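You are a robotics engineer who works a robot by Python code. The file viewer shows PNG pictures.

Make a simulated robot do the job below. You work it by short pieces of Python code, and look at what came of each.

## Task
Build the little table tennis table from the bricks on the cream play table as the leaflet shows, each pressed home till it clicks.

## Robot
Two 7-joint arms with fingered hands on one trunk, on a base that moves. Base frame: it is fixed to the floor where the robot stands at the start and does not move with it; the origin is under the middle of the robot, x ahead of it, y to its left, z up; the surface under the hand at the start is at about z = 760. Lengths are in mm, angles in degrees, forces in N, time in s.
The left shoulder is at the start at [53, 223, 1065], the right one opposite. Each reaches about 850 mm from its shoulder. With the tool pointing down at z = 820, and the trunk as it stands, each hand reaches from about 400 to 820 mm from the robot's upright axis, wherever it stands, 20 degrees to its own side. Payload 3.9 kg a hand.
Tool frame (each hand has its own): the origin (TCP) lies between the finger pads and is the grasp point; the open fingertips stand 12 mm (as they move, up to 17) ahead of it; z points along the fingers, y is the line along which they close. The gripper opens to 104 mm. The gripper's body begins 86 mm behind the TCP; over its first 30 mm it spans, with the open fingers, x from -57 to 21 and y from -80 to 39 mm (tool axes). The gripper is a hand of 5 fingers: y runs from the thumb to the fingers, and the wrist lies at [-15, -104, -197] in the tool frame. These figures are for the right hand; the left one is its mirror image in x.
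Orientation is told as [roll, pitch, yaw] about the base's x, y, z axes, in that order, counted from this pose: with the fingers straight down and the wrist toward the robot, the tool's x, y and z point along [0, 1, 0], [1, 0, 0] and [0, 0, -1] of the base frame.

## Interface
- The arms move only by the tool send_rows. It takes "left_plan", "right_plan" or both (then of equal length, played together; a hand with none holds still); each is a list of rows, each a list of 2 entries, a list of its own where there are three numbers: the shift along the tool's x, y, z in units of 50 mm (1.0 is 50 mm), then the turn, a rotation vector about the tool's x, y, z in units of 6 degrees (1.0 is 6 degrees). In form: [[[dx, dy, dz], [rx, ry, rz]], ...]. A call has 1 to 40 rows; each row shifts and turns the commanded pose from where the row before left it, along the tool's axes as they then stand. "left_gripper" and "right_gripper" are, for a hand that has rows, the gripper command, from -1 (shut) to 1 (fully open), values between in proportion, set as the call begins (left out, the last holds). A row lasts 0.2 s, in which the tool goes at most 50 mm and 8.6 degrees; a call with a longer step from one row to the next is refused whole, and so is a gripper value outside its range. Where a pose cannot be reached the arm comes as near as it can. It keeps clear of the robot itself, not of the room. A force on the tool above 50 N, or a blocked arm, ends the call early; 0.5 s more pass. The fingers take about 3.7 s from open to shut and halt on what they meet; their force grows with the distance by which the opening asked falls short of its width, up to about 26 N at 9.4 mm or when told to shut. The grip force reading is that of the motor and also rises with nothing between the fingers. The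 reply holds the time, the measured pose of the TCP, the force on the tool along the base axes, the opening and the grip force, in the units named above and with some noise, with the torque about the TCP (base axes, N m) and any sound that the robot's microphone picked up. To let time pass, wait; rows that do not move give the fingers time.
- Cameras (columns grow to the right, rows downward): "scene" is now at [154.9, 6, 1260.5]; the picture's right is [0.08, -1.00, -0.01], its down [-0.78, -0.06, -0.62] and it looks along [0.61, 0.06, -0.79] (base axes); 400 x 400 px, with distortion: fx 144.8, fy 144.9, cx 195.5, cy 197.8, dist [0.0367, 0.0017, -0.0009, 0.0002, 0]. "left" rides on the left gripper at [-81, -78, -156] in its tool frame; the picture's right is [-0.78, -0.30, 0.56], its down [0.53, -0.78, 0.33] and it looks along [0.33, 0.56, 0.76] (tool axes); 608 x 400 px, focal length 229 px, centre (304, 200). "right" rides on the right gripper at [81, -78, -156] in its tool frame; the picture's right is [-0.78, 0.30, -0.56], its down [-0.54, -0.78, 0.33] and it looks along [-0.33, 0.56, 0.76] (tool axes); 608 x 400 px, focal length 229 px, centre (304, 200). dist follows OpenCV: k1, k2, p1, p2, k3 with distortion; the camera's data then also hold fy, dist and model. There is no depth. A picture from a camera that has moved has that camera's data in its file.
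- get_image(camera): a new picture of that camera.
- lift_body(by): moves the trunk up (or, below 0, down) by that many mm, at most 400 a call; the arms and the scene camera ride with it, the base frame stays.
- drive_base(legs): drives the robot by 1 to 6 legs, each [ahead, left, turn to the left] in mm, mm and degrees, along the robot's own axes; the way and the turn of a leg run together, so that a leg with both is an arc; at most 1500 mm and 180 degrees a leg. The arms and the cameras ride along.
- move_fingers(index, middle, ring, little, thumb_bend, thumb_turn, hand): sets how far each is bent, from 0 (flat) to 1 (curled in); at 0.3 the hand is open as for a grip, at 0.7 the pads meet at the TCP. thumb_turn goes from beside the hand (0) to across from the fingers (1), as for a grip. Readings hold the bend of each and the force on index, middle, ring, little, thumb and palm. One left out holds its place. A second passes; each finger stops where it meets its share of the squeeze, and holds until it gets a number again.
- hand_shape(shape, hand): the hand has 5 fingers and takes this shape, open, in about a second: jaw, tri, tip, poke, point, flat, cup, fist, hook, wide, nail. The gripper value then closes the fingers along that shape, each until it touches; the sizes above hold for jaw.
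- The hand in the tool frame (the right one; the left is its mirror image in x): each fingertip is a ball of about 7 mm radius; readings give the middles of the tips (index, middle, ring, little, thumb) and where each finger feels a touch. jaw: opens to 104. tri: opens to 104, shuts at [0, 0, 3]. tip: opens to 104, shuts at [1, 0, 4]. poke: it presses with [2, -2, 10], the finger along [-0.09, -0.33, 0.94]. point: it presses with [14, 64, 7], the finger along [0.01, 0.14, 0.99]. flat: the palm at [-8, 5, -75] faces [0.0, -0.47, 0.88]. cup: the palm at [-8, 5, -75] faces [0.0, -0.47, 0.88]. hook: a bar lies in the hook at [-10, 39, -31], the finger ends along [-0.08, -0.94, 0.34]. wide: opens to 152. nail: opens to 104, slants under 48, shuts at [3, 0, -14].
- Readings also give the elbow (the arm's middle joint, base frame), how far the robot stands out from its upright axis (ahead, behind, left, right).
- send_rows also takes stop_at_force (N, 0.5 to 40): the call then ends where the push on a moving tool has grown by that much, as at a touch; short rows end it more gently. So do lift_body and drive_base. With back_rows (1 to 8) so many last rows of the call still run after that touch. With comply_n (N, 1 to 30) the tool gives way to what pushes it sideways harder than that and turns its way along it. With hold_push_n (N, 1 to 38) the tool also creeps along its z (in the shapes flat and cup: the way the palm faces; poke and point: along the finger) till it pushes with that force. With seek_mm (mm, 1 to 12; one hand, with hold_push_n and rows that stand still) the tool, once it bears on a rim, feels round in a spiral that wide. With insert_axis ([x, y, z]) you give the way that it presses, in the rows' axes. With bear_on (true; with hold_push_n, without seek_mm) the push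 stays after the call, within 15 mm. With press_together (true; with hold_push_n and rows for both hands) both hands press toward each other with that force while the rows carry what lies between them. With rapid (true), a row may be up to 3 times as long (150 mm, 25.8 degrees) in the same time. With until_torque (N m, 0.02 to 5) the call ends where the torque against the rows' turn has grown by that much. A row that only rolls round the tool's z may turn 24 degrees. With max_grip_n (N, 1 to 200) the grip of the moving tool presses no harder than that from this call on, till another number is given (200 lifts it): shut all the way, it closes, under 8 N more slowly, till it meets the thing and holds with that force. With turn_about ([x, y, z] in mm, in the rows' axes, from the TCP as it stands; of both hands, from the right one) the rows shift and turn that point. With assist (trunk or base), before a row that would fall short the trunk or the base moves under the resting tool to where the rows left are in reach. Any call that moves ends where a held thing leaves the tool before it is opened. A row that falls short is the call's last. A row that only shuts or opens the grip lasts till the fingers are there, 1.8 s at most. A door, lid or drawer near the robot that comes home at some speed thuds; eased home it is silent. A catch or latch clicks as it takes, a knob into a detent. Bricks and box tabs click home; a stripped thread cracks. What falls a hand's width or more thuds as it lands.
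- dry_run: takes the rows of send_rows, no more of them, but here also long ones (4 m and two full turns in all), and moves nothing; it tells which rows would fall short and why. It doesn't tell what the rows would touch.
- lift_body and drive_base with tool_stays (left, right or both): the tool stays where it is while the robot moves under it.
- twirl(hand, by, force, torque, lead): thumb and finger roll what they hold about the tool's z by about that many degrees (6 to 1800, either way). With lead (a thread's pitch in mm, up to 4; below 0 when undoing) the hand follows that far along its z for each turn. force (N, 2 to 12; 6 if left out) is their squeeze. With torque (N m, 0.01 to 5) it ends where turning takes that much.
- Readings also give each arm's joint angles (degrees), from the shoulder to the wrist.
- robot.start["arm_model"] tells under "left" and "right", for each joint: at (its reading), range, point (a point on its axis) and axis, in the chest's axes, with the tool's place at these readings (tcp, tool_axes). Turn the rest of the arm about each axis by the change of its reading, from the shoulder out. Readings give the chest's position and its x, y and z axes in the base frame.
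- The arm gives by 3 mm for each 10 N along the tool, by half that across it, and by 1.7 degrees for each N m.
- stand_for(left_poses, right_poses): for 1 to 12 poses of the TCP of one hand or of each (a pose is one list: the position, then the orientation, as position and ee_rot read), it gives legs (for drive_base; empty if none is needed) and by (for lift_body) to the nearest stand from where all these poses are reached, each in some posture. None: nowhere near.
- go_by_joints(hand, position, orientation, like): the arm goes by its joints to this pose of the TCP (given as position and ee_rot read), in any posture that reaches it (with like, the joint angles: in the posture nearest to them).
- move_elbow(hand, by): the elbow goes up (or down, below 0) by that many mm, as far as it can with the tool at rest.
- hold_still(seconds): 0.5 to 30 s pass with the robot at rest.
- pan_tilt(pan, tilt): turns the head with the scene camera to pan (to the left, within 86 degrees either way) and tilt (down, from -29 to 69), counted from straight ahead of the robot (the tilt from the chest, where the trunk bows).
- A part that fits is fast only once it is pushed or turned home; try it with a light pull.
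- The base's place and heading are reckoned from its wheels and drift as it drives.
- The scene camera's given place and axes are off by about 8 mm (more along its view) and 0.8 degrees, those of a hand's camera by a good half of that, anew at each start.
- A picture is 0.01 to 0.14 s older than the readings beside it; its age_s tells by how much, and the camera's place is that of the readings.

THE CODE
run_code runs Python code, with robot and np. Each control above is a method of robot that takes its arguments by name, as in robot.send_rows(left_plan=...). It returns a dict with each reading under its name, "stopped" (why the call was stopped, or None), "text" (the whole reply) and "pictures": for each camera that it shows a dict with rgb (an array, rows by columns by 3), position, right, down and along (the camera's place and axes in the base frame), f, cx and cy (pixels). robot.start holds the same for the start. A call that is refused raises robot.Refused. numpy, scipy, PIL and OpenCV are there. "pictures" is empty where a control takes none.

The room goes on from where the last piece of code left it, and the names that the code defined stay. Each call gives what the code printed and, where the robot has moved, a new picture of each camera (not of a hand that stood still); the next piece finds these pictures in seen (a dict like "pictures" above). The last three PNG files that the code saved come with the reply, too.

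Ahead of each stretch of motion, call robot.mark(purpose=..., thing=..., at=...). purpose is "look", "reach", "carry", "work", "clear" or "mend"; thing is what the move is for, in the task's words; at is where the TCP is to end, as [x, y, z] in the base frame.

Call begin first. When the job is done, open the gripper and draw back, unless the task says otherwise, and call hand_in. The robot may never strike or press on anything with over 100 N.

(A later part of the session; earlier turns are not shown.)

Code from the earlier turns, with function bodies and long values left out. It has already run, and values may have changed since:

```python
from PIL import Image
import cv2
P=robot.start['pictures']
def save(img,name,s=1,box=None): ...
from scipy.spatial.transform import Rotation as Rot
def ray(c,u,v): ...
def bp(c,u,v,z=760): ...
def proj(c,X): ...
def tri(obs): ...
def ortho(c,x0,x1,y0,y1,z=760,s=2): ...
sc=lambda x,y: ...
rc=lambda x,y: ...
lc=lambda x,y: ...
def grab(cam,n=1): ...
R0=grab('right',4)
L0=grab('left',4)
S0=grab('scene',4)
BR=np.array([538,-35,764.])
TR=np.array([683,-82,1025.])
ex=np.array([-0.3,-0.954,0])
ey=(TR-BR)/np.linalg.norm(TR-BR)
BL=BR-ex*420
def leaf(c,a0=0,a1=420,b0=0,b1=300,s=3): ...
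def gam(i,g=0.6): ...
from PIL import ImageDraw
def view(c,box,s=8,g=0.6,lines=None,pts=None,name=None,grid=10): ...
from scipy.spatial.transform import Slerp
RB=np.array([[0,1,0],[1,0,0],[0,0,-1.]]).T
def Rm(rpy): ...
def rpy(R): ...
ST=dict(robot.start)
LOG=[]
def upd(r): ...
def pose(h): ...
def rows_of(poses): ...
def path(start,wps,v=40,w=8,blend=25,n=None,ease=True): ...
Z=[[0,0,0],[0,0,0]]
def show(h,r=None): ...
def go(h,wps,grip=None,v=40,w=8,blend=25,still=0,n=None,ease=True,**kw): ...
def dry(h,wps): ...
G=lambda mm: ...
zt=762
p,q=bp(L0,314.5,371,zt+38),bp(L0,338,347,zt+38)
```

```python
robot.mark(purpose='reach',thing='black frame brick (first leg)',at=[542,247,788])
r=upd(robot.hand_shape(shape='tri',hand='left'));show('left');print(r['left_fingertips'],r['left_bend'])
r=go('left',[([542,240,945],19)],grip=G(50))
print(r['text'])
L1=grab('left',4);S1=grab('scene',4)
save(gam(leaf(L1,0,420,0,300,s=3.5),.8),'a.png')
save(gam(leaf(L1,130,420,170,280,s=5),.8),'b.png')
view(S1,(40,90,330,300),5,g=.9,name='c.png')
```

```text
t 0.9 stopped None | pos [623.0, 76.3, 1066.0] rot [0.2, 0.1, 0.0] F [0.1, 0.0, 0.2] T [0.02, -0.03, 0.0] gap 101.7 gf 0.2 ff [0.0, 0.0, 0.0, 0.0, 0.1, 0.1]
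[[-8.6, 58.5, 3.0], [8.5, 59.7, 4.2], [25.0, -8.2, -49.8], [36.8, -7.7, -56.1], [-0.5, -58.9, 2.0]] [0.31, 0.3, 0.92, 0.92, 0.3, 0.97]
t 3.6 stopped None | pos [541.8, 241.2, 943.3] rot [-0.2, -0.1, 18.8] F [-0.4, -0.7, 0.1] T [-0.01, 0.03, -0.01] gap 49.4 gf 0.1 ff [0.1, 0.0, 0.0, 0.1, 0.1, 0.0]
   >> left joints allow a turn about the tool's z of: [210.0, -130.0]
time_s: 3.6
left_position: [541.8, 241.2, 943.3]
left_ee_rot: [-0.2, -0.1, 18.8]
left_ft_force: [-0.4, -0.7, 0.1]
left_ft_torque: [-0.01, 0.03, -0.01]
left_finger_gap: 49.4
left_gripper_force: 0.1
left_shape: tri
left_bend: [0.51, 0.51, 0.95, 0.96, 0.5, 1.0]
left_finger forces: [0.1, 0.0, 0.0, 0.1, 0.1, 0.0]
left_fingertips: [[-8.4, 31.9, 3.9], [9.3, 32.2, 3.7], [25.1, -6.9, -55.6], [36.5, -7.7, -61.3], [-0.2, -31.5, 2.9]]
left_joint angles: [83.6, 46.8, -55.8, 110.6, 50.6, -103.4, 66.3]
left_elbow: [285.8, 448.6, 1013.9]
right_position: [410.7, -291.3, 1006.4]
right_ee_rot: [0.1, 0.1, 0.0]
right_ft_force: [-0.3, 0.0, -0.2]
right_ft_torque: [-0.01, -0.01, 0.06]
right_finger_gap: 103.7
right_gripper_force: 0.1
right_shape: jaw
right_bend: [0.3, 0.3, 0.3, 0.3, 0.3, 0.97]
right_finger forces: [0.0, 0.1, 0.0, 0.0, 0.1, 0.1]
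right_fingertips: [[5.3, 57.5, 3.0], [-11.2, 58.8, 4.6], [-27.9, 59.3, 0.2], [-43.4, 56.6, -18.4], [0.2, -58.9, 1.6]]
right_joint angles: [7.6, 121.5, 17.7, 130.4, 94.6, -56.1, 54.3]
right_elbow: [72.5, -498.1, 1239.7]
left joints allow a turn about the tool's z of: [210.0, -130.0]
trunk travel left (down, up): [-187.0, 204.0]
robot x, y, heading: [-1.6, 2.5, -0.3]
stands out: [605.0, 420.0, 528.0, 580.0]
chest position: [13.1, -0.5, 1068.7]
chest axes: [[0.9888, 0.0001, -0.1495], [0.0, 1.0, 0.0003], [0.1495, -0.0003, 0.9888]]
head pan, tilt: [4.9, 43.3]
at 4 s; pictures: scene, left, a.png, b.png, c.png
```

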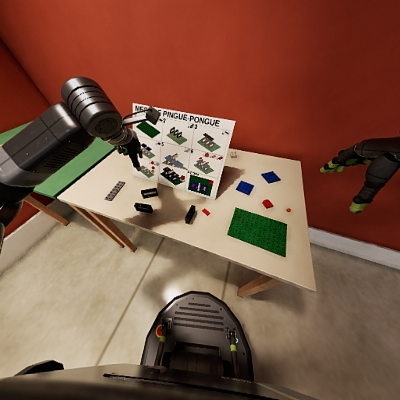

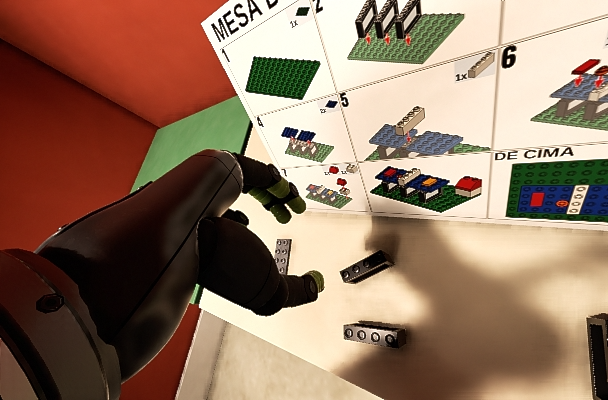

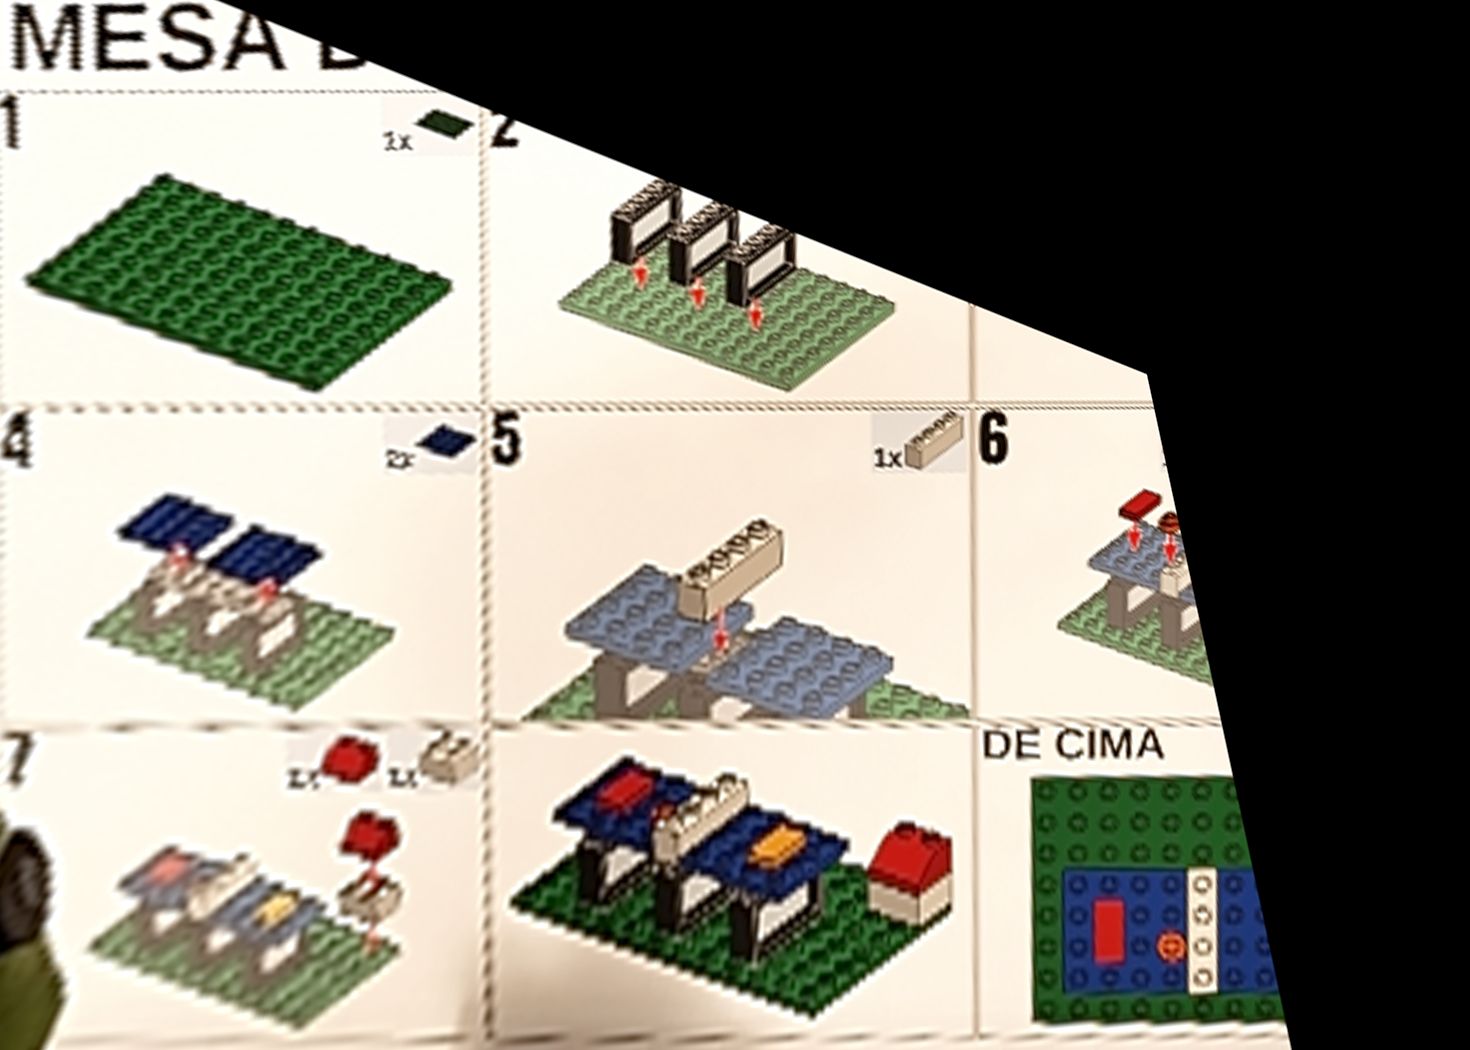

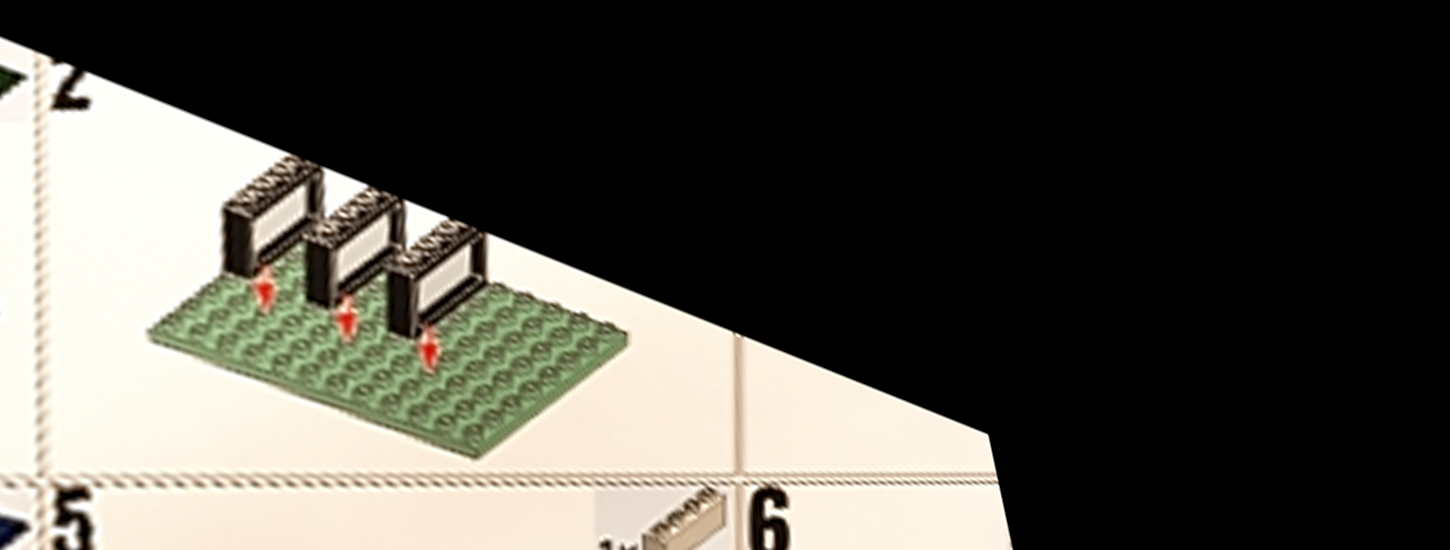

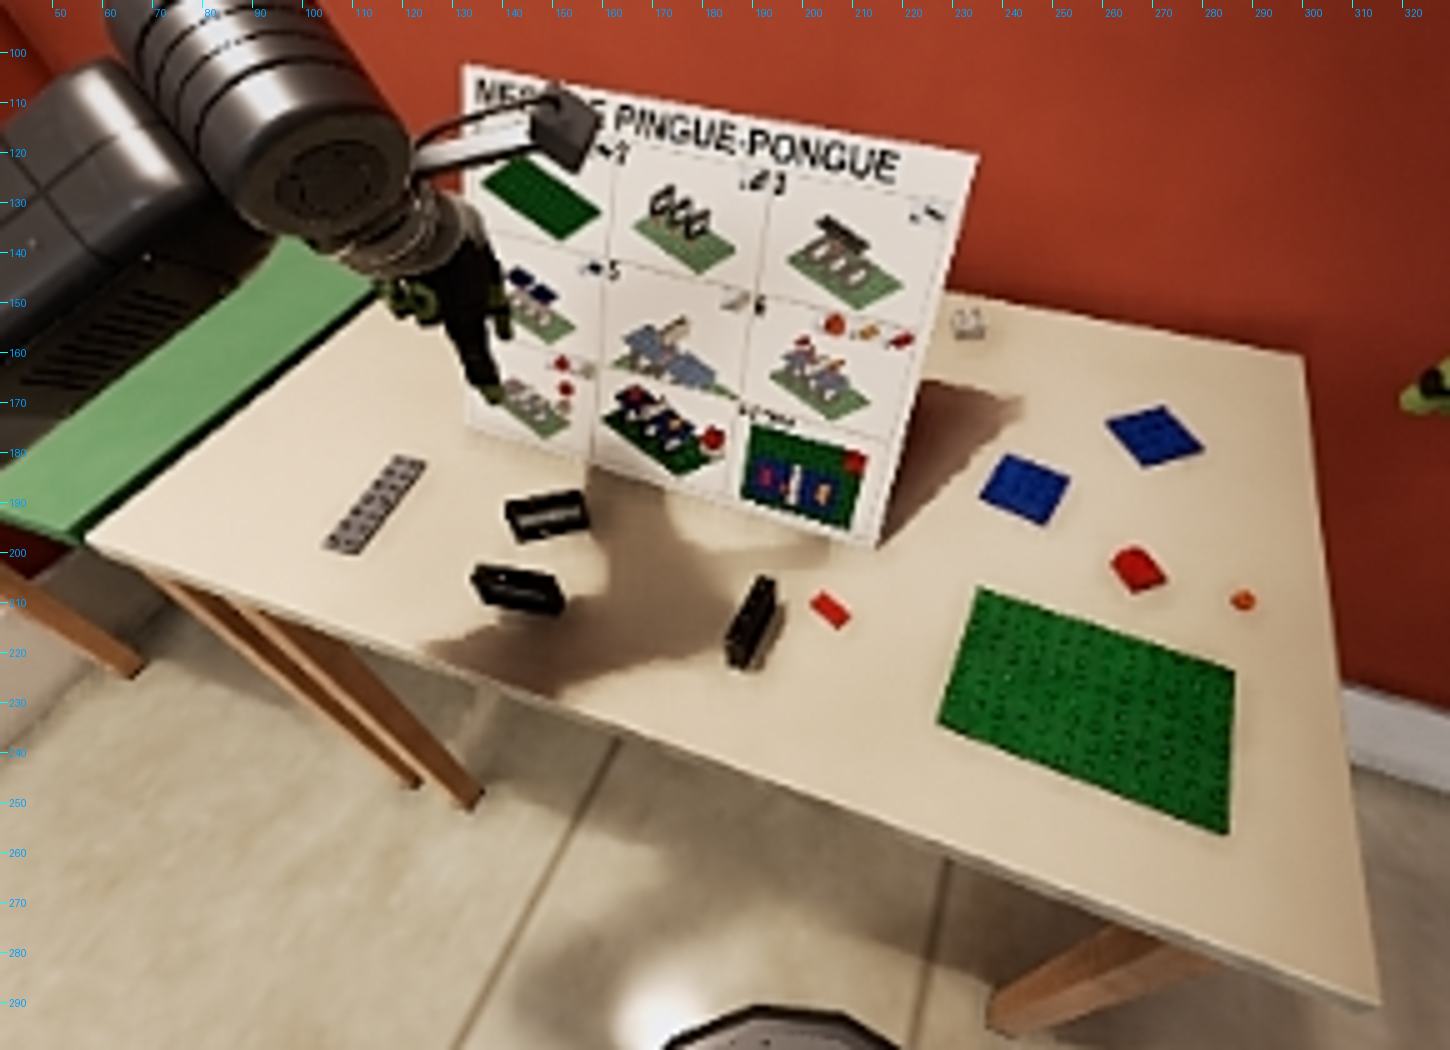

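```python
view(L1,(320,235,420,360),9,g=.5,name='a.png')
a=gam(leaf(L1,140,280,0,90,s=8),.7);b=gam(leaf(L1,150,265,180,255,s=8),.8)
# final picture: baseplate corners (top face)
save(a,'b.png');save(b,'c.png')
```

```text
at 4 s; pictures: a.png, b.png, c.png
```

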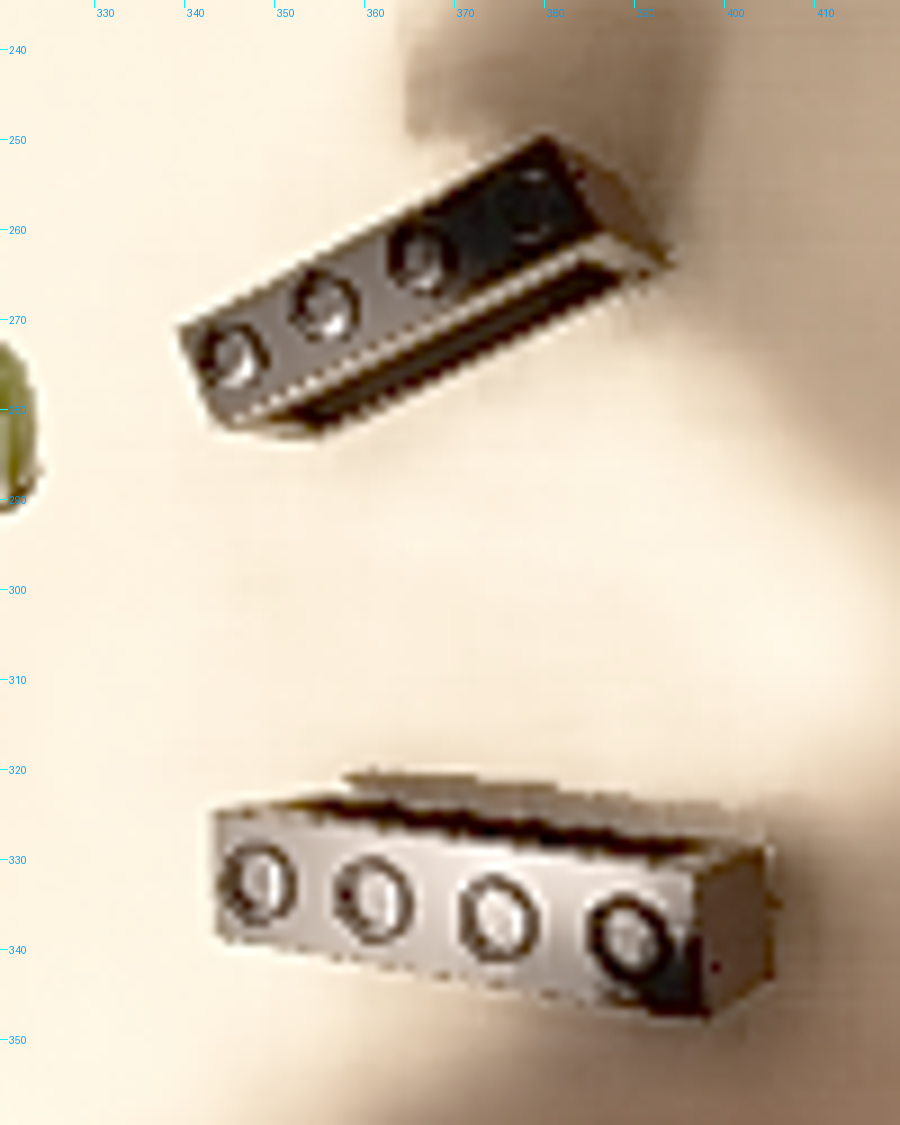

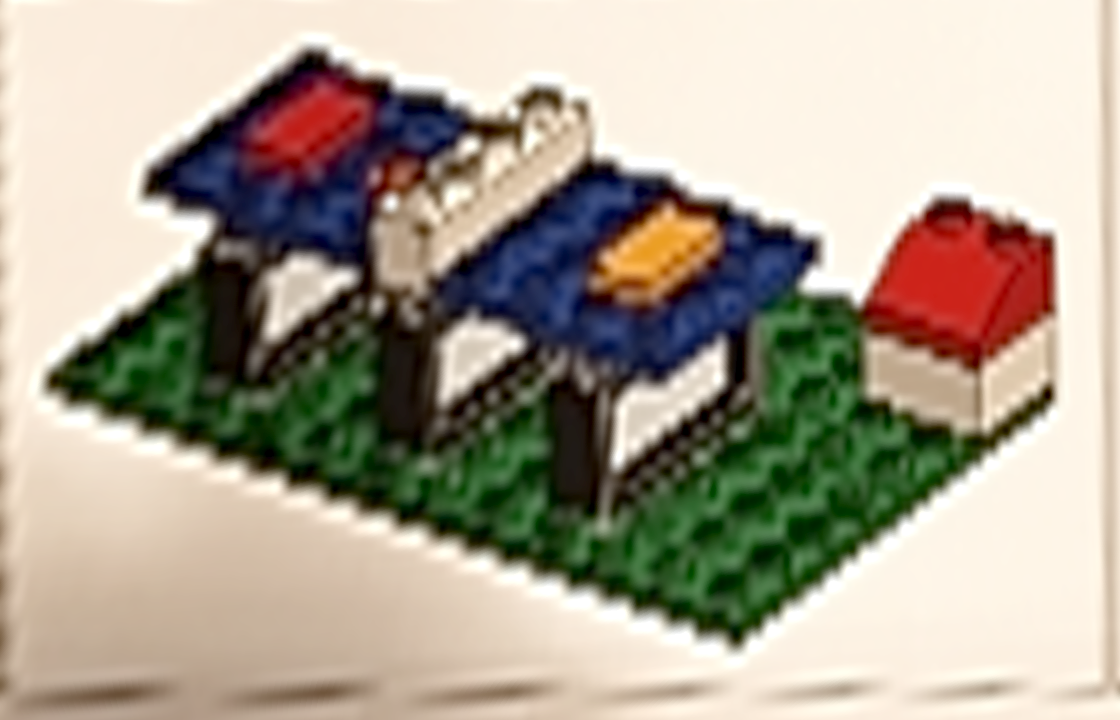

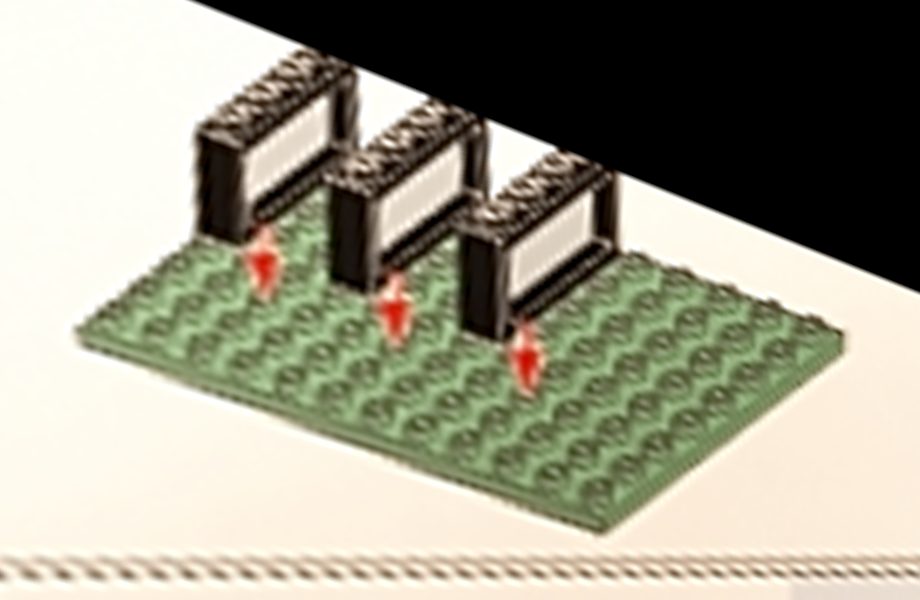

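```python
from scipy.optimize import least_squares
from scipy.ndimage import map_coordinates, gaussian_filter
CAL={'left':np.zeros(6),'right':np.zeros(6),'scene':np.zeros(6)}
for c,h in [(L0,'left'),(L1,'left'),(R0,'right'),(S0,'scene'),(S1,'scene')]: c['h']=h
_grab=grab
def grab(cam,n=3):
    c=_grab(cam,n);c['h']=cam;del c['r'];c['st']=dict(ST);return c
def cc(c,d=None):
    d=CAL[c['h']] if d is None else d
    A=np.array([c['right'],c['down'],c['along']]).T
    U,_,Vt=np.linalg.svd(A);A=U@Vt
    o=dict(c);o['position']=c['position']+A@d[:3];B=A@Rot.from_rotvec(np.radians(d[3:6])).as_matrix()
    o['right'],o['down'],o['along']=B.T;return o
def Rz(a): return Rot.from_euler('z',a,degrees=True).as_matrix()
def boxm(a,b,h):
    V=np.array([[-a/2,-b/2,0],[a/2,-b/2,0],[a/2,b/2,0],[-a/2,b/2,0],[-a/2,-b/2,h],[a/2,-b/2,h],[a/2,b/2,h],[-a/2,b/2,h]])
    F=[[3,2,1,0],[4,5,6,7],[0,1,5,4],[1,2,6,5],[2,3,7,6],[3,0,4,7]]
    return V,F
def vis_edges(c,m,p,R):
    V,F=m;W=V@R.T+p;E={}
    for f in F:
        n=np.cross(W[f[1]]-W[f[0]],W[f[2]]-W[f[1]]);v=n@(c['position']-W[f[0]])>0
        for i in range(len(f)):
            a,b=f[i],f[(i+1)%len(f)]
            if v: E.setdefault((min(a,b),max(a,b)),[]).append((a,b))
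    return [(e[0],len(e)==1) for e in E.values()]
def wire(c,m,p,R):
    W=m[0]@R.T+p;return [W[list(e)] for e,s in vis_edges(c,m,np.asarray(p,float),R)]
def bbox(c,X,pad=15):
    uv=proj(c,np.concatenate(X));a=uv.min(0)-pad;b=uv.max(0)+pad;return (a[0],a[1],b[0],b[1])
def over(c,m,p,R,name=None,pad=15,size=700,g=.55,pts=None):
    c=cc(c);w=wire(c,m,p,R);b=bbox(c,w,pad);s=max(2,int(size/max(b[2]-b[0],b[3]-b[1])))
    return view(c,b,s,g,w,pts,name)
def hcat(ims,name):
    W=sum(i.width for i in ims);H=max(i.height for i in ims);o=Image.new('RGB',(W,H));x=0
    for i in ims:o.paste(i,(x,0));x+=i.width
    o.save(name)
for i in range(3):
    c=robot.get_image(camera='left')['pictures']['left'];print(c['position'],c['along']*100,c['age_s'])
B0=[(312.3,366.8),(335.7,342.8),(340.8,350.8),(316.8,375.5)];B1=[(339.2,270.8),(380.3,249.4),(386,260.3),(343.7,281.8)]
for a,b in zip(B0,B1): print(tri([(L0,*a),(L1,*b)]))
C1=[(343,324.6),(396.4,331.6),(396.7,347.5),(343.2,338.8)]
for z in (798,803):
    X=np.array([bp(L1,*a,z) for a in C1]);print(z,X.mean(0),np.linalg.norm(X[0]-X[1]),np.linalg.norm(X[2]-X[3]),np.degrees(np.arctan2(*(X[0]-X[1]+X[3]-X[2])[[1,0]])))
    X=np.array([bp(L1,*a,z) for a in B1]);print(z,X.mean(0),np.linalg.norm(X[0]-X[1]),np.linalg.norm(X[2]-X[3]),np.degrees(np.arctan2(*(X[0]-X[1]+X[3]-X[2])[[1,0]])))
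def tipsw(h,st=None):
    st=st or ST
    return np.array(st[h+'_fingertips'])@Rm(st[h+'_ee_rot']).T+st[h+'_position']
def sphere(c,X,r):
    d=X-c['position'];d/=np.linalg.norm(d);a=np.cross(d,[0.1,0.2,1]);a/=np.linalg.norm(a);b=np.cross(d,a);t=np.linspace(0,2*np.pi,25)[:,None]
    return X+r*(a*np.cos(t)+b*np.sin(t))
view(L1,(240,160,350,310),7,lines=[sphere(L1,X,7) for X in tipsw('left')],name='a.png')
```

```text
[ 494.2  139.2 1098.8] [ 42.06  49.39 -76.1 ] 0.014
[ 494.2  139.2 1098.8] [ 42.06  49.39 -76.1 ] 0.014
[ 494.2  139.2 1098.8] [ 42.06  49.39 -76.1 ] 0.014
(array([537.49, 280.21, 798.56]), [array([0.2, 0.2]), array([-0.2, -0.3])])
(array([558.3 , 219.94, 797.69]), [array([0.2, 0.2]), array([-0.3, -0.3])])
(array([544.35, 215.58, 796.97]), [array([0.4, 0.4]), array([-0.5, -0.6])])
(array([523.09, 275.07, 799.2 ]), [array([0.5, 0.4]), array([-0.5, -0.6])])
798 [460.95 250.38 798.  ] 64.68334177101106 63.48107332117507 84.66871785266113
798 [540.22 247.37 798.  ] 63.97790787139543 63.70526375680286 109.02266913418912
803 [461.51 248.53 803.  ] 63.608153244232284 62.42586930985235 84.66871785266112
803 [539.46 245.58 803.  ] 62.91444530704376 62.64633317573899 109.022669134189
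at 4 s; pictures: a.png
```

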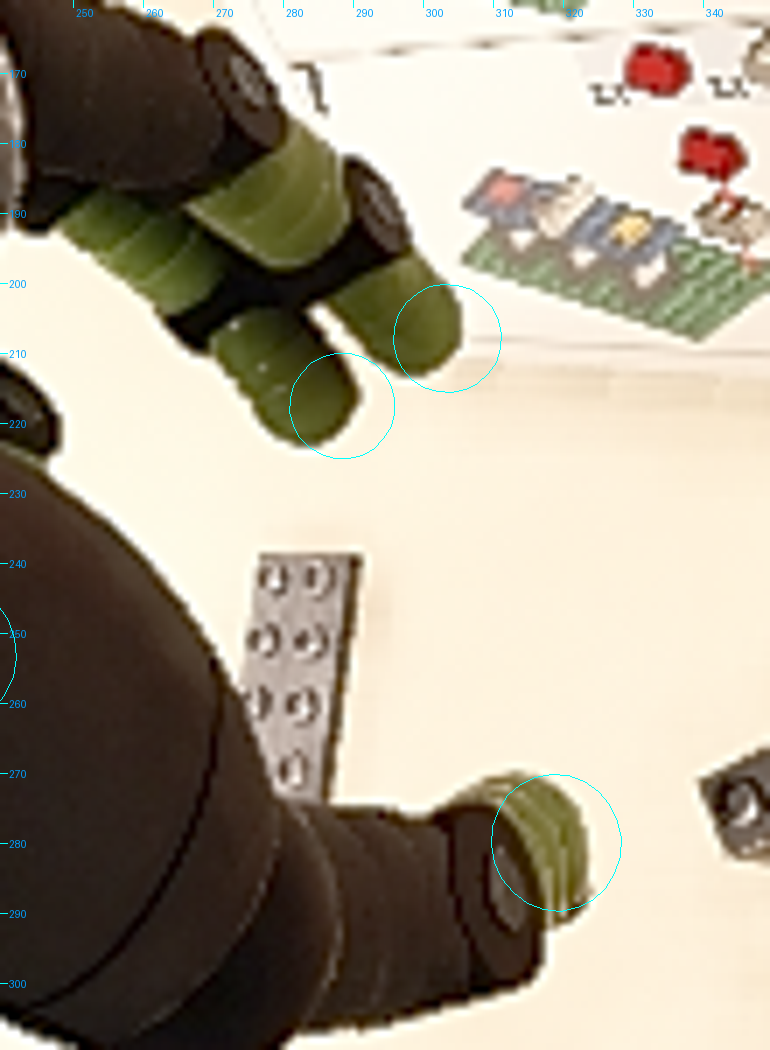

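```python
CAL['left']=np.array([4.,1.2,0,0,0,0])
XB=np.array([tri([(cc(L0),*a),(cc(L1),*b)])[0] for a,b in zip(B0,B1)]).mean(0);print(XB)
r=go('left',[([XB[0],XB[1],825],19)],grip=G(40),still=1)
L2=grab('left');print(r['left_fingertips'])
FR=boxm(63.6,15.6,38.4)
hcat([over(L2,FR,XB-[0,0,38.4],Rz(109)),view(cc(L2),(260,180,350,310),6,lines=[sphere(cc(L2),X,7) for X in tipsw('left')])],'a.png')
save(gam(leaf(L2,0,300,0,150,s=5),.8),'b.png')
```

```text
[538.92 243.29 798.91]
t 4.9 stopped None | pos [540.0, 240.6, 827.6] rot [0.0, 0.0, 19.3] F [0.0, 0.1, 0.1] T [-0.01, -0.01, -0.03] gap 40.1 gf 0.1 ff [0.1, 0.0, 0.0, 0.1, 0.0, 0.1]
   >> left joints allow a turn about the tool's z of: [220.0, -110.0]
[[-9.2, 26.5, 4.4], [9.5, 27.4, 3.6], [25.1, -6.9, -55.6], [37.3, -7.5, -61.4], [0.3, -27.9, 3.0]]
at 5 s; pictures: scene, left, a.png, b.png
```

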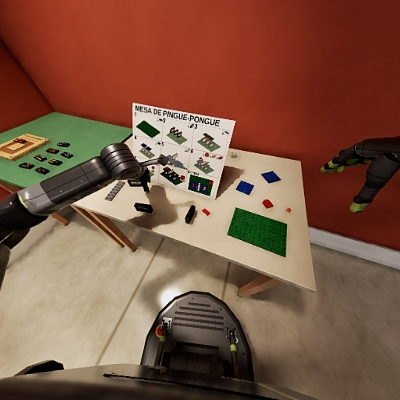

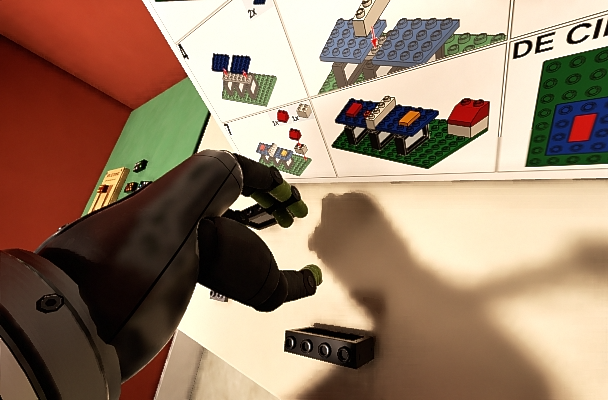

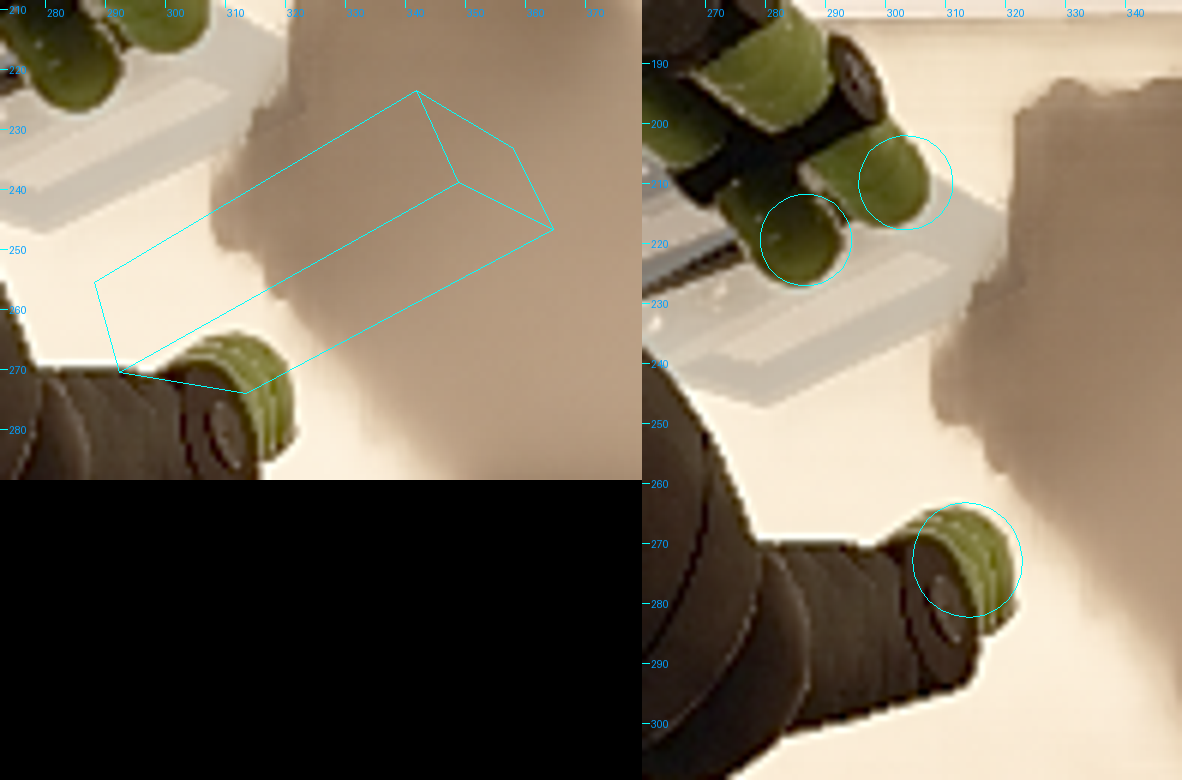

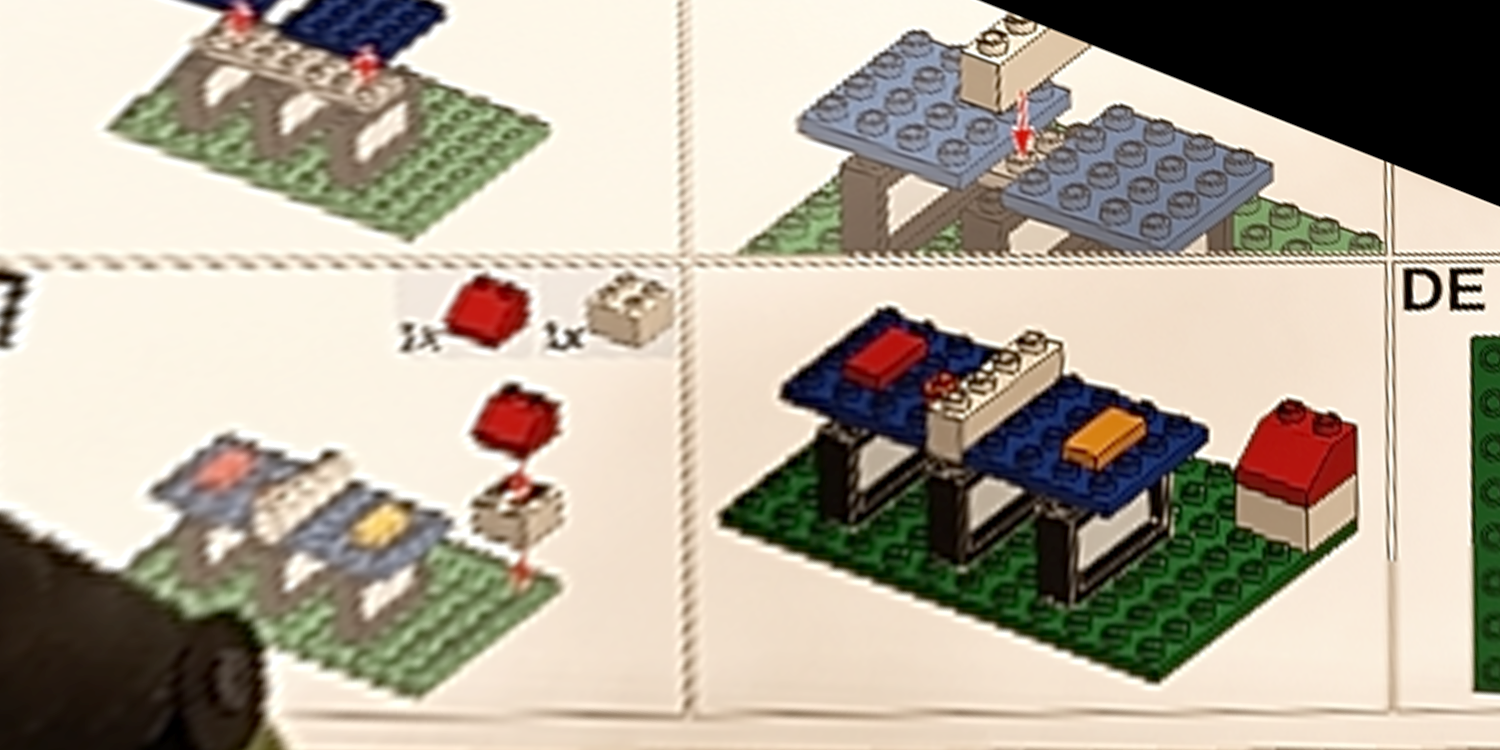

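```python
L3=grab('left');S3=grab('scene');R3=grab('right')
print(L3['position'],L2['position'])
view(L3,(200,150,400,380),5,name='a.png');hcat([view(S1,(90,150,220,235),5),view(S3,(90,150,220,235),5)],'b.png')
view(R3,(0,0,400,400),3,g=.8,name='c.png')
print(LOG[-1]['text'])
```

```text
[492.9 139.8 983.5] [492.9  139.77 983.5 ]
time_s: 4.9
left_position: [540.0, 240.6, 827.6]
left_ee_rot: [0.0, 0.0, 19.3]
left_ft_force: [0.0, 0.1, 0.1]
left_ft_torque: [-0.01, -0.01, -0.03]
left_finger_gap: 40.1
left_gripper_force: 0.1
left_shape: tri
left_bend: [0.54, 0.54, 0.95, 0.96, 0.54, 1.0]
left_finger forces: [0.1, 0.0, 0.0, 0.1, 0.0, 0.1]
left_fingertips: [[-9.2, 26.5, 4.4], [9.5, 27.4, 3.6], [25.1, -6.9, -55.6], [37.3, -7.5, -61.4], [0.3, -27.9, 3.0]]
left_joint angles: [70.7, 49.4, -61.9, 112.4, 39.8, -91.7, 71.9]
left_elbow: [257.0, 458.5, 965.1]
right_position: [410.7, -291.2, 1006.6]
right_ee_rot: [0.1, 0.1, 0.0]
right_ft_force: [-0.8, -0.6, -1.1]
right_ft_torque: [-0.02, 0.0, -0.04]
right_finger_gap: 103.7
right_gripper_force: 0.1
right_shape: jaw
right_bend: [0.3, 0.3, 0.3, 0.3, 0.3, 0.97]
right_finger forces: [0.1, 0.1, 0.0, 0.0, 0.0, 0.0]
right_fingertips: [[5.3, 57.5, 3.0], [-11.2, 58.8, 4.6], [-27.9, 59.3, 0.2], [-43.4, 56.6, -18.4], [0.2, -58.9, 1.6]]
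right_joint angles: [7.7, 121.5, 17.7, 130.4, 94.7, -56.1, 54.2]
right_elbow: [75.3, -498.9, 1238.5]
left joints allow a turn about the tool's z of: [220.0, -110.0]
trunk travel left (down, up): [-187.0, 204.0]
robot x, y, heading: [-1.6, 2.5, -0.3]
stands out: [599.0, 420.0, 536.0, 580.0]
chest position: [13.2, -0.5, 1068.2]
chest axes: [[0.9887, 0.0, -0.1501], [0.0, 1.0, 0.0003], [0.1501, -0.0003, 0.9887]]
head pan, tilt: [4.9, 43.3]
at 5 s; pictures: a.png, b.png, c.png
```

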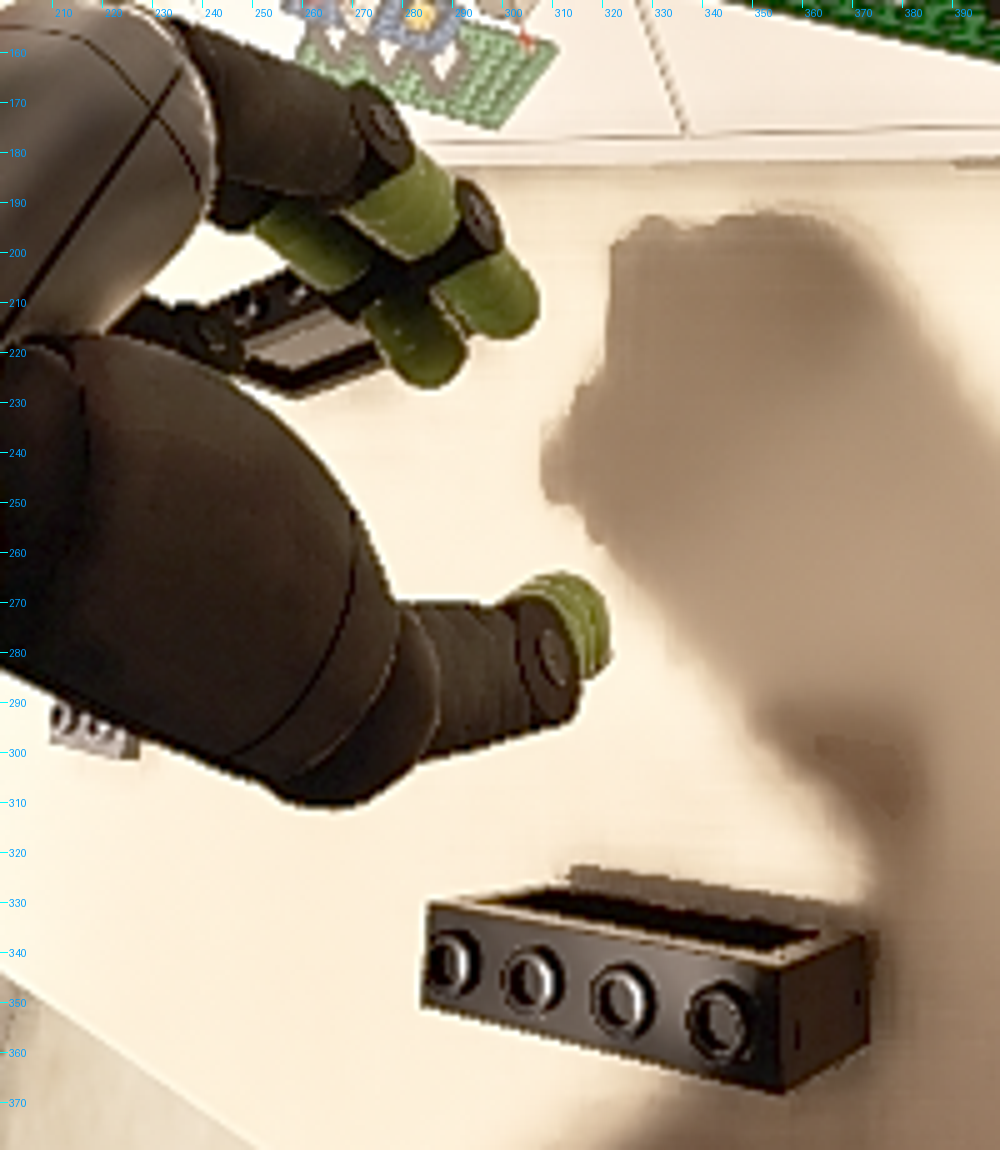

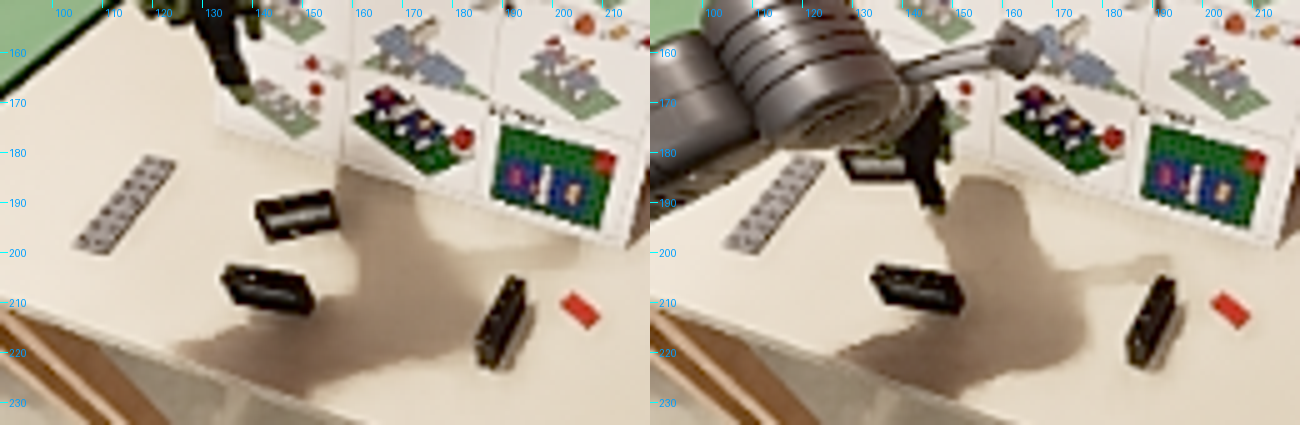

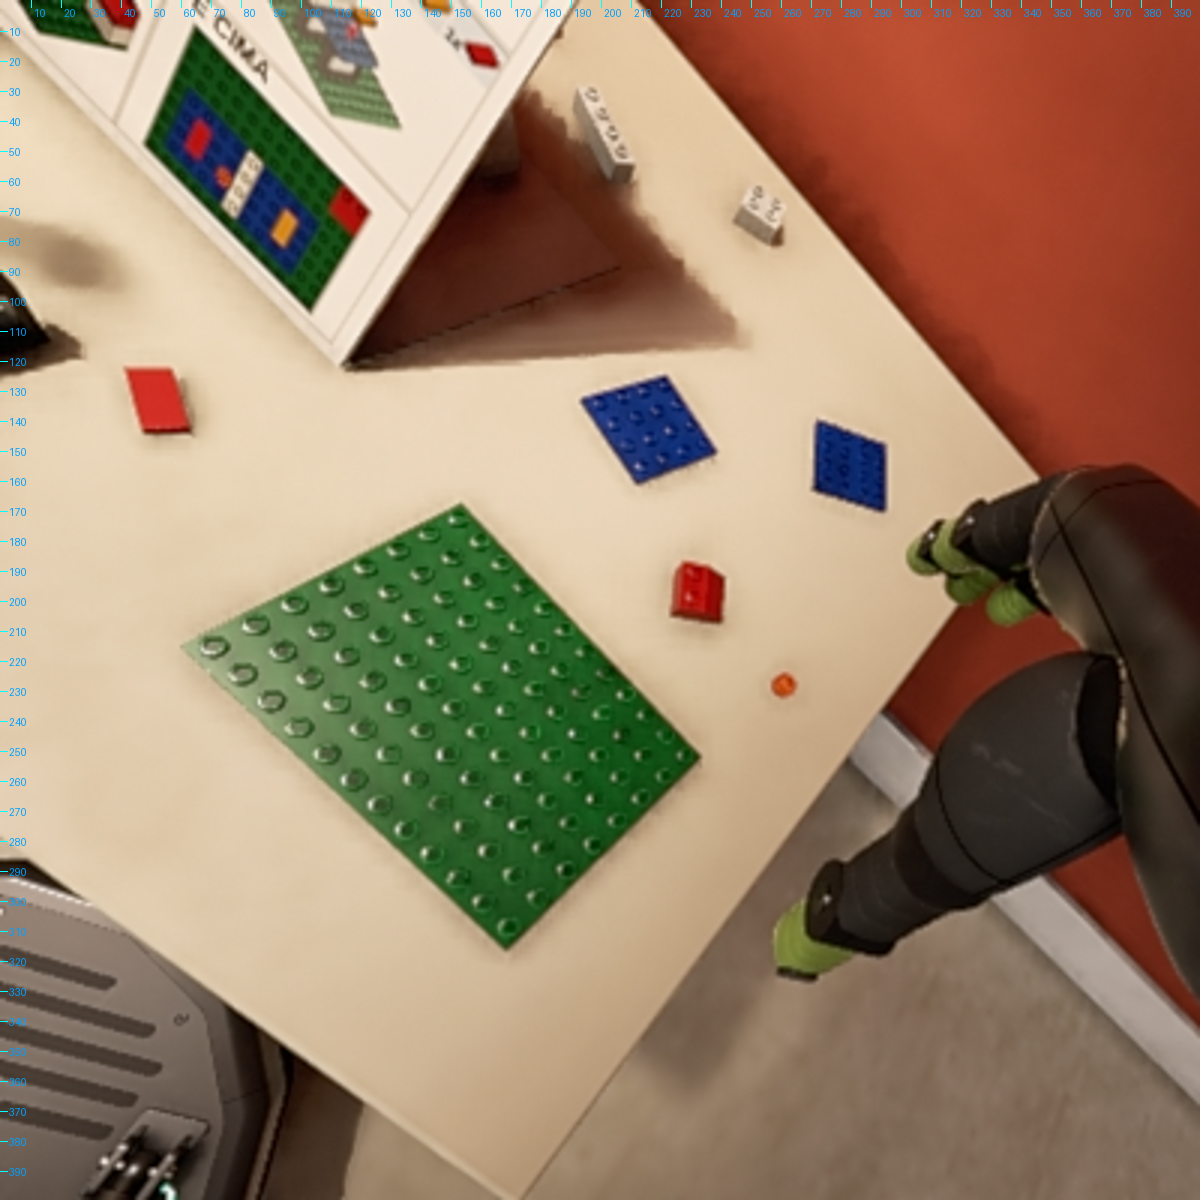

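```python
r=robot.get_image(camera='left');print([k for k in r.keys()], r.get('left_position'), r.get('left_ee_rot'))
c=cc(L3)
print(bp(c,259,229),bp(c,278,221.3),bp(c,246,221,798.4),bp(c,238,209,798.4),bp(c,258,202,798.4))
print('leaf edge',bp(c,300,182.3),bp(c,400,181.3))
print('scene',bp(S3,131,185.5,762),bp(S3,140,185.7,762))
hcat([view(c,(215,190,305,240),12,g=.4)],'a.png');view(c,(275,315,385,375),10,g=.45,name='b.png')
```

```text
['stopped', 'text', 'taken', 'pictures'] None None
[588.28 357.01 760.  ] [592.35 323.08 760.  ] [586.04 341.58 798.4 ] [606.08 358.63 798.4 ] [606.59 323.21 798.4 ]
leaf edge [639.28 286.84 760.  ] [601.15 166.32 760.  ]
scene [593.67 353.93 762.  ] [595.62 311.73 762.  ]
at 5 s; pictures: a.png, b.png
```

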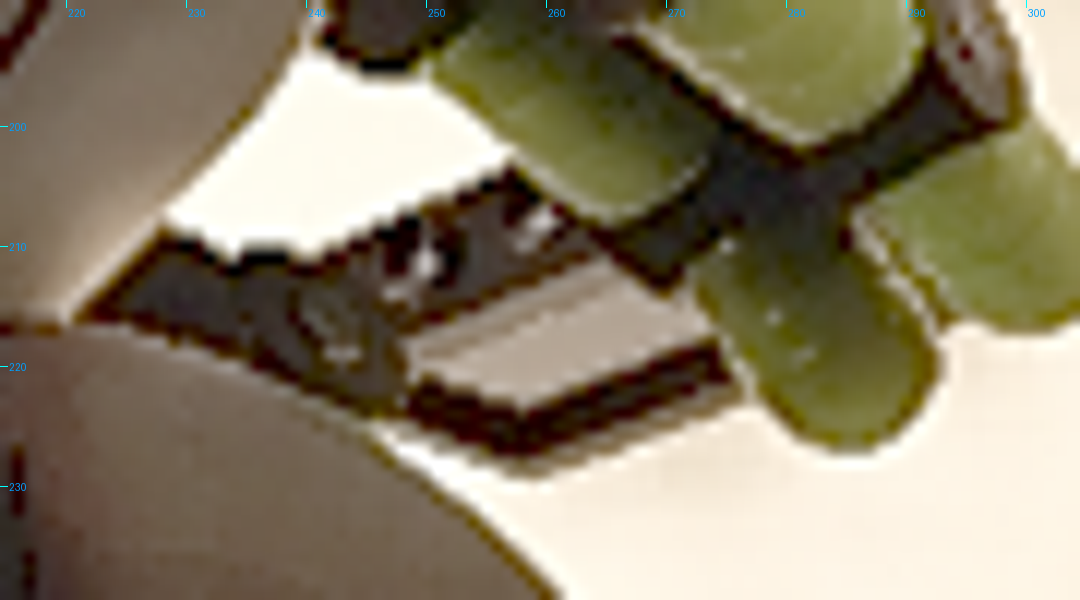

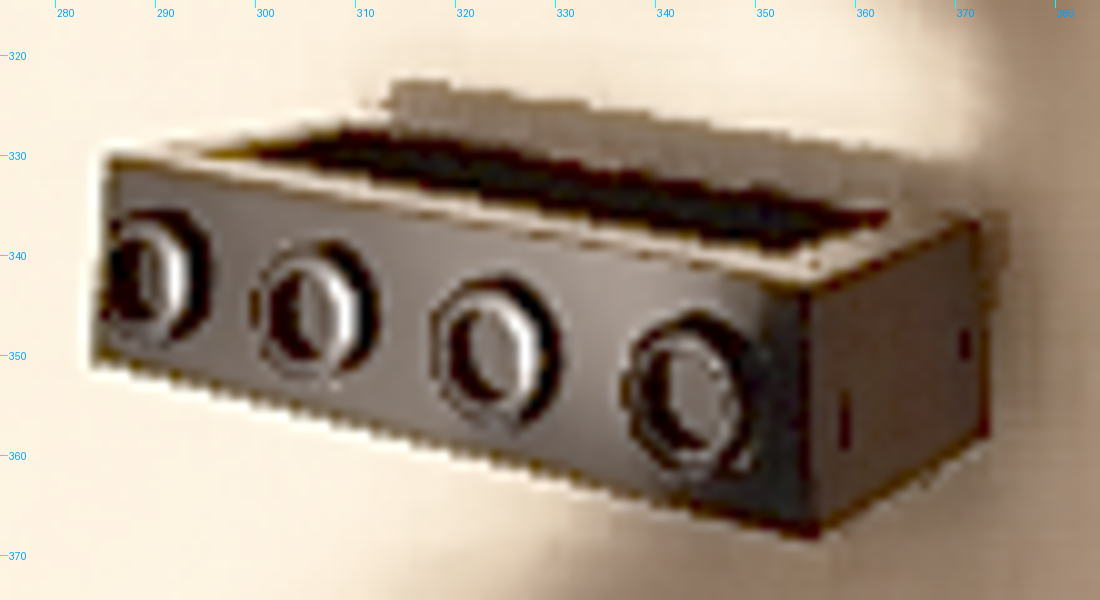

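```python
r=robot.get_image(camera='left');print(r['taken'])
MOUNT={}
for h in ('left','right'):
    c=P[h];Rt=Rm(robot.start[h+'_ee_rot']);A=np.array([c['right'],c['down'],c['along']]).T
    print(h,Rt.T@(c['position']-robot.start[h+'_position']),(Rt.T@A).T*100)
for c in (L1,L2):
    st=c.get('st') or LOG[1];Rt=Rm(st['left_ee_rot']);A=np.array([c['right'],c['down'],c['along']]).T
    print(Rt.T@(c['position']-st['left_position']),(Rt.T@A).T.ravel()*100)
robot.mark(purpose='reach',thing='black frame brick (first leg)',at=[599,326,784])
r=go('left',[([599,326,820],5)],v=35,still=1)
L4=grab('left')
hcat([over(L4,FR,[599,326,760],Rz(95),size=1100)],'a.png')
```

```text
left [ -82.76  -76.27 -154.76] [[-77.74 -29.64  55.47]
 [ 53.42 -77.67  33.38]
 [ 33.19  55.58  76.22]]
right [  80.37  -77.47 -155.82] [[-77.51  29.5  -55.87]
 [-53.54 -77.63  33.27]
 [-33.55  55.7   75.96]]
[ -81.76  -77.66 -155.35] [-77.56 -29.6   55.76  53.52 -77.67  33.22  33.47  55.6   76.08]
[ -79.6   -77.78 -155.9 ] [-77.7  -29.59  55.57  53.43 -77.68  33.32  33.3   55.58  76.16]
t 6.7 stopped None | pos [596.6, 326.1, 819.1] rot [-0.1, 0.0, 4.9] F [0.1, -0.3, -0.9] T [-0.02, -0.04, 0.02] gap 40.1 gf 0.1 ff [0.0, 0.1, 0.1, 0.1, 0.0, 0.1]
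   >> left joints allow a turn about the tool's z of: [110.0, -140.0]
at 7 s; pictures: scene, left, a.png
```

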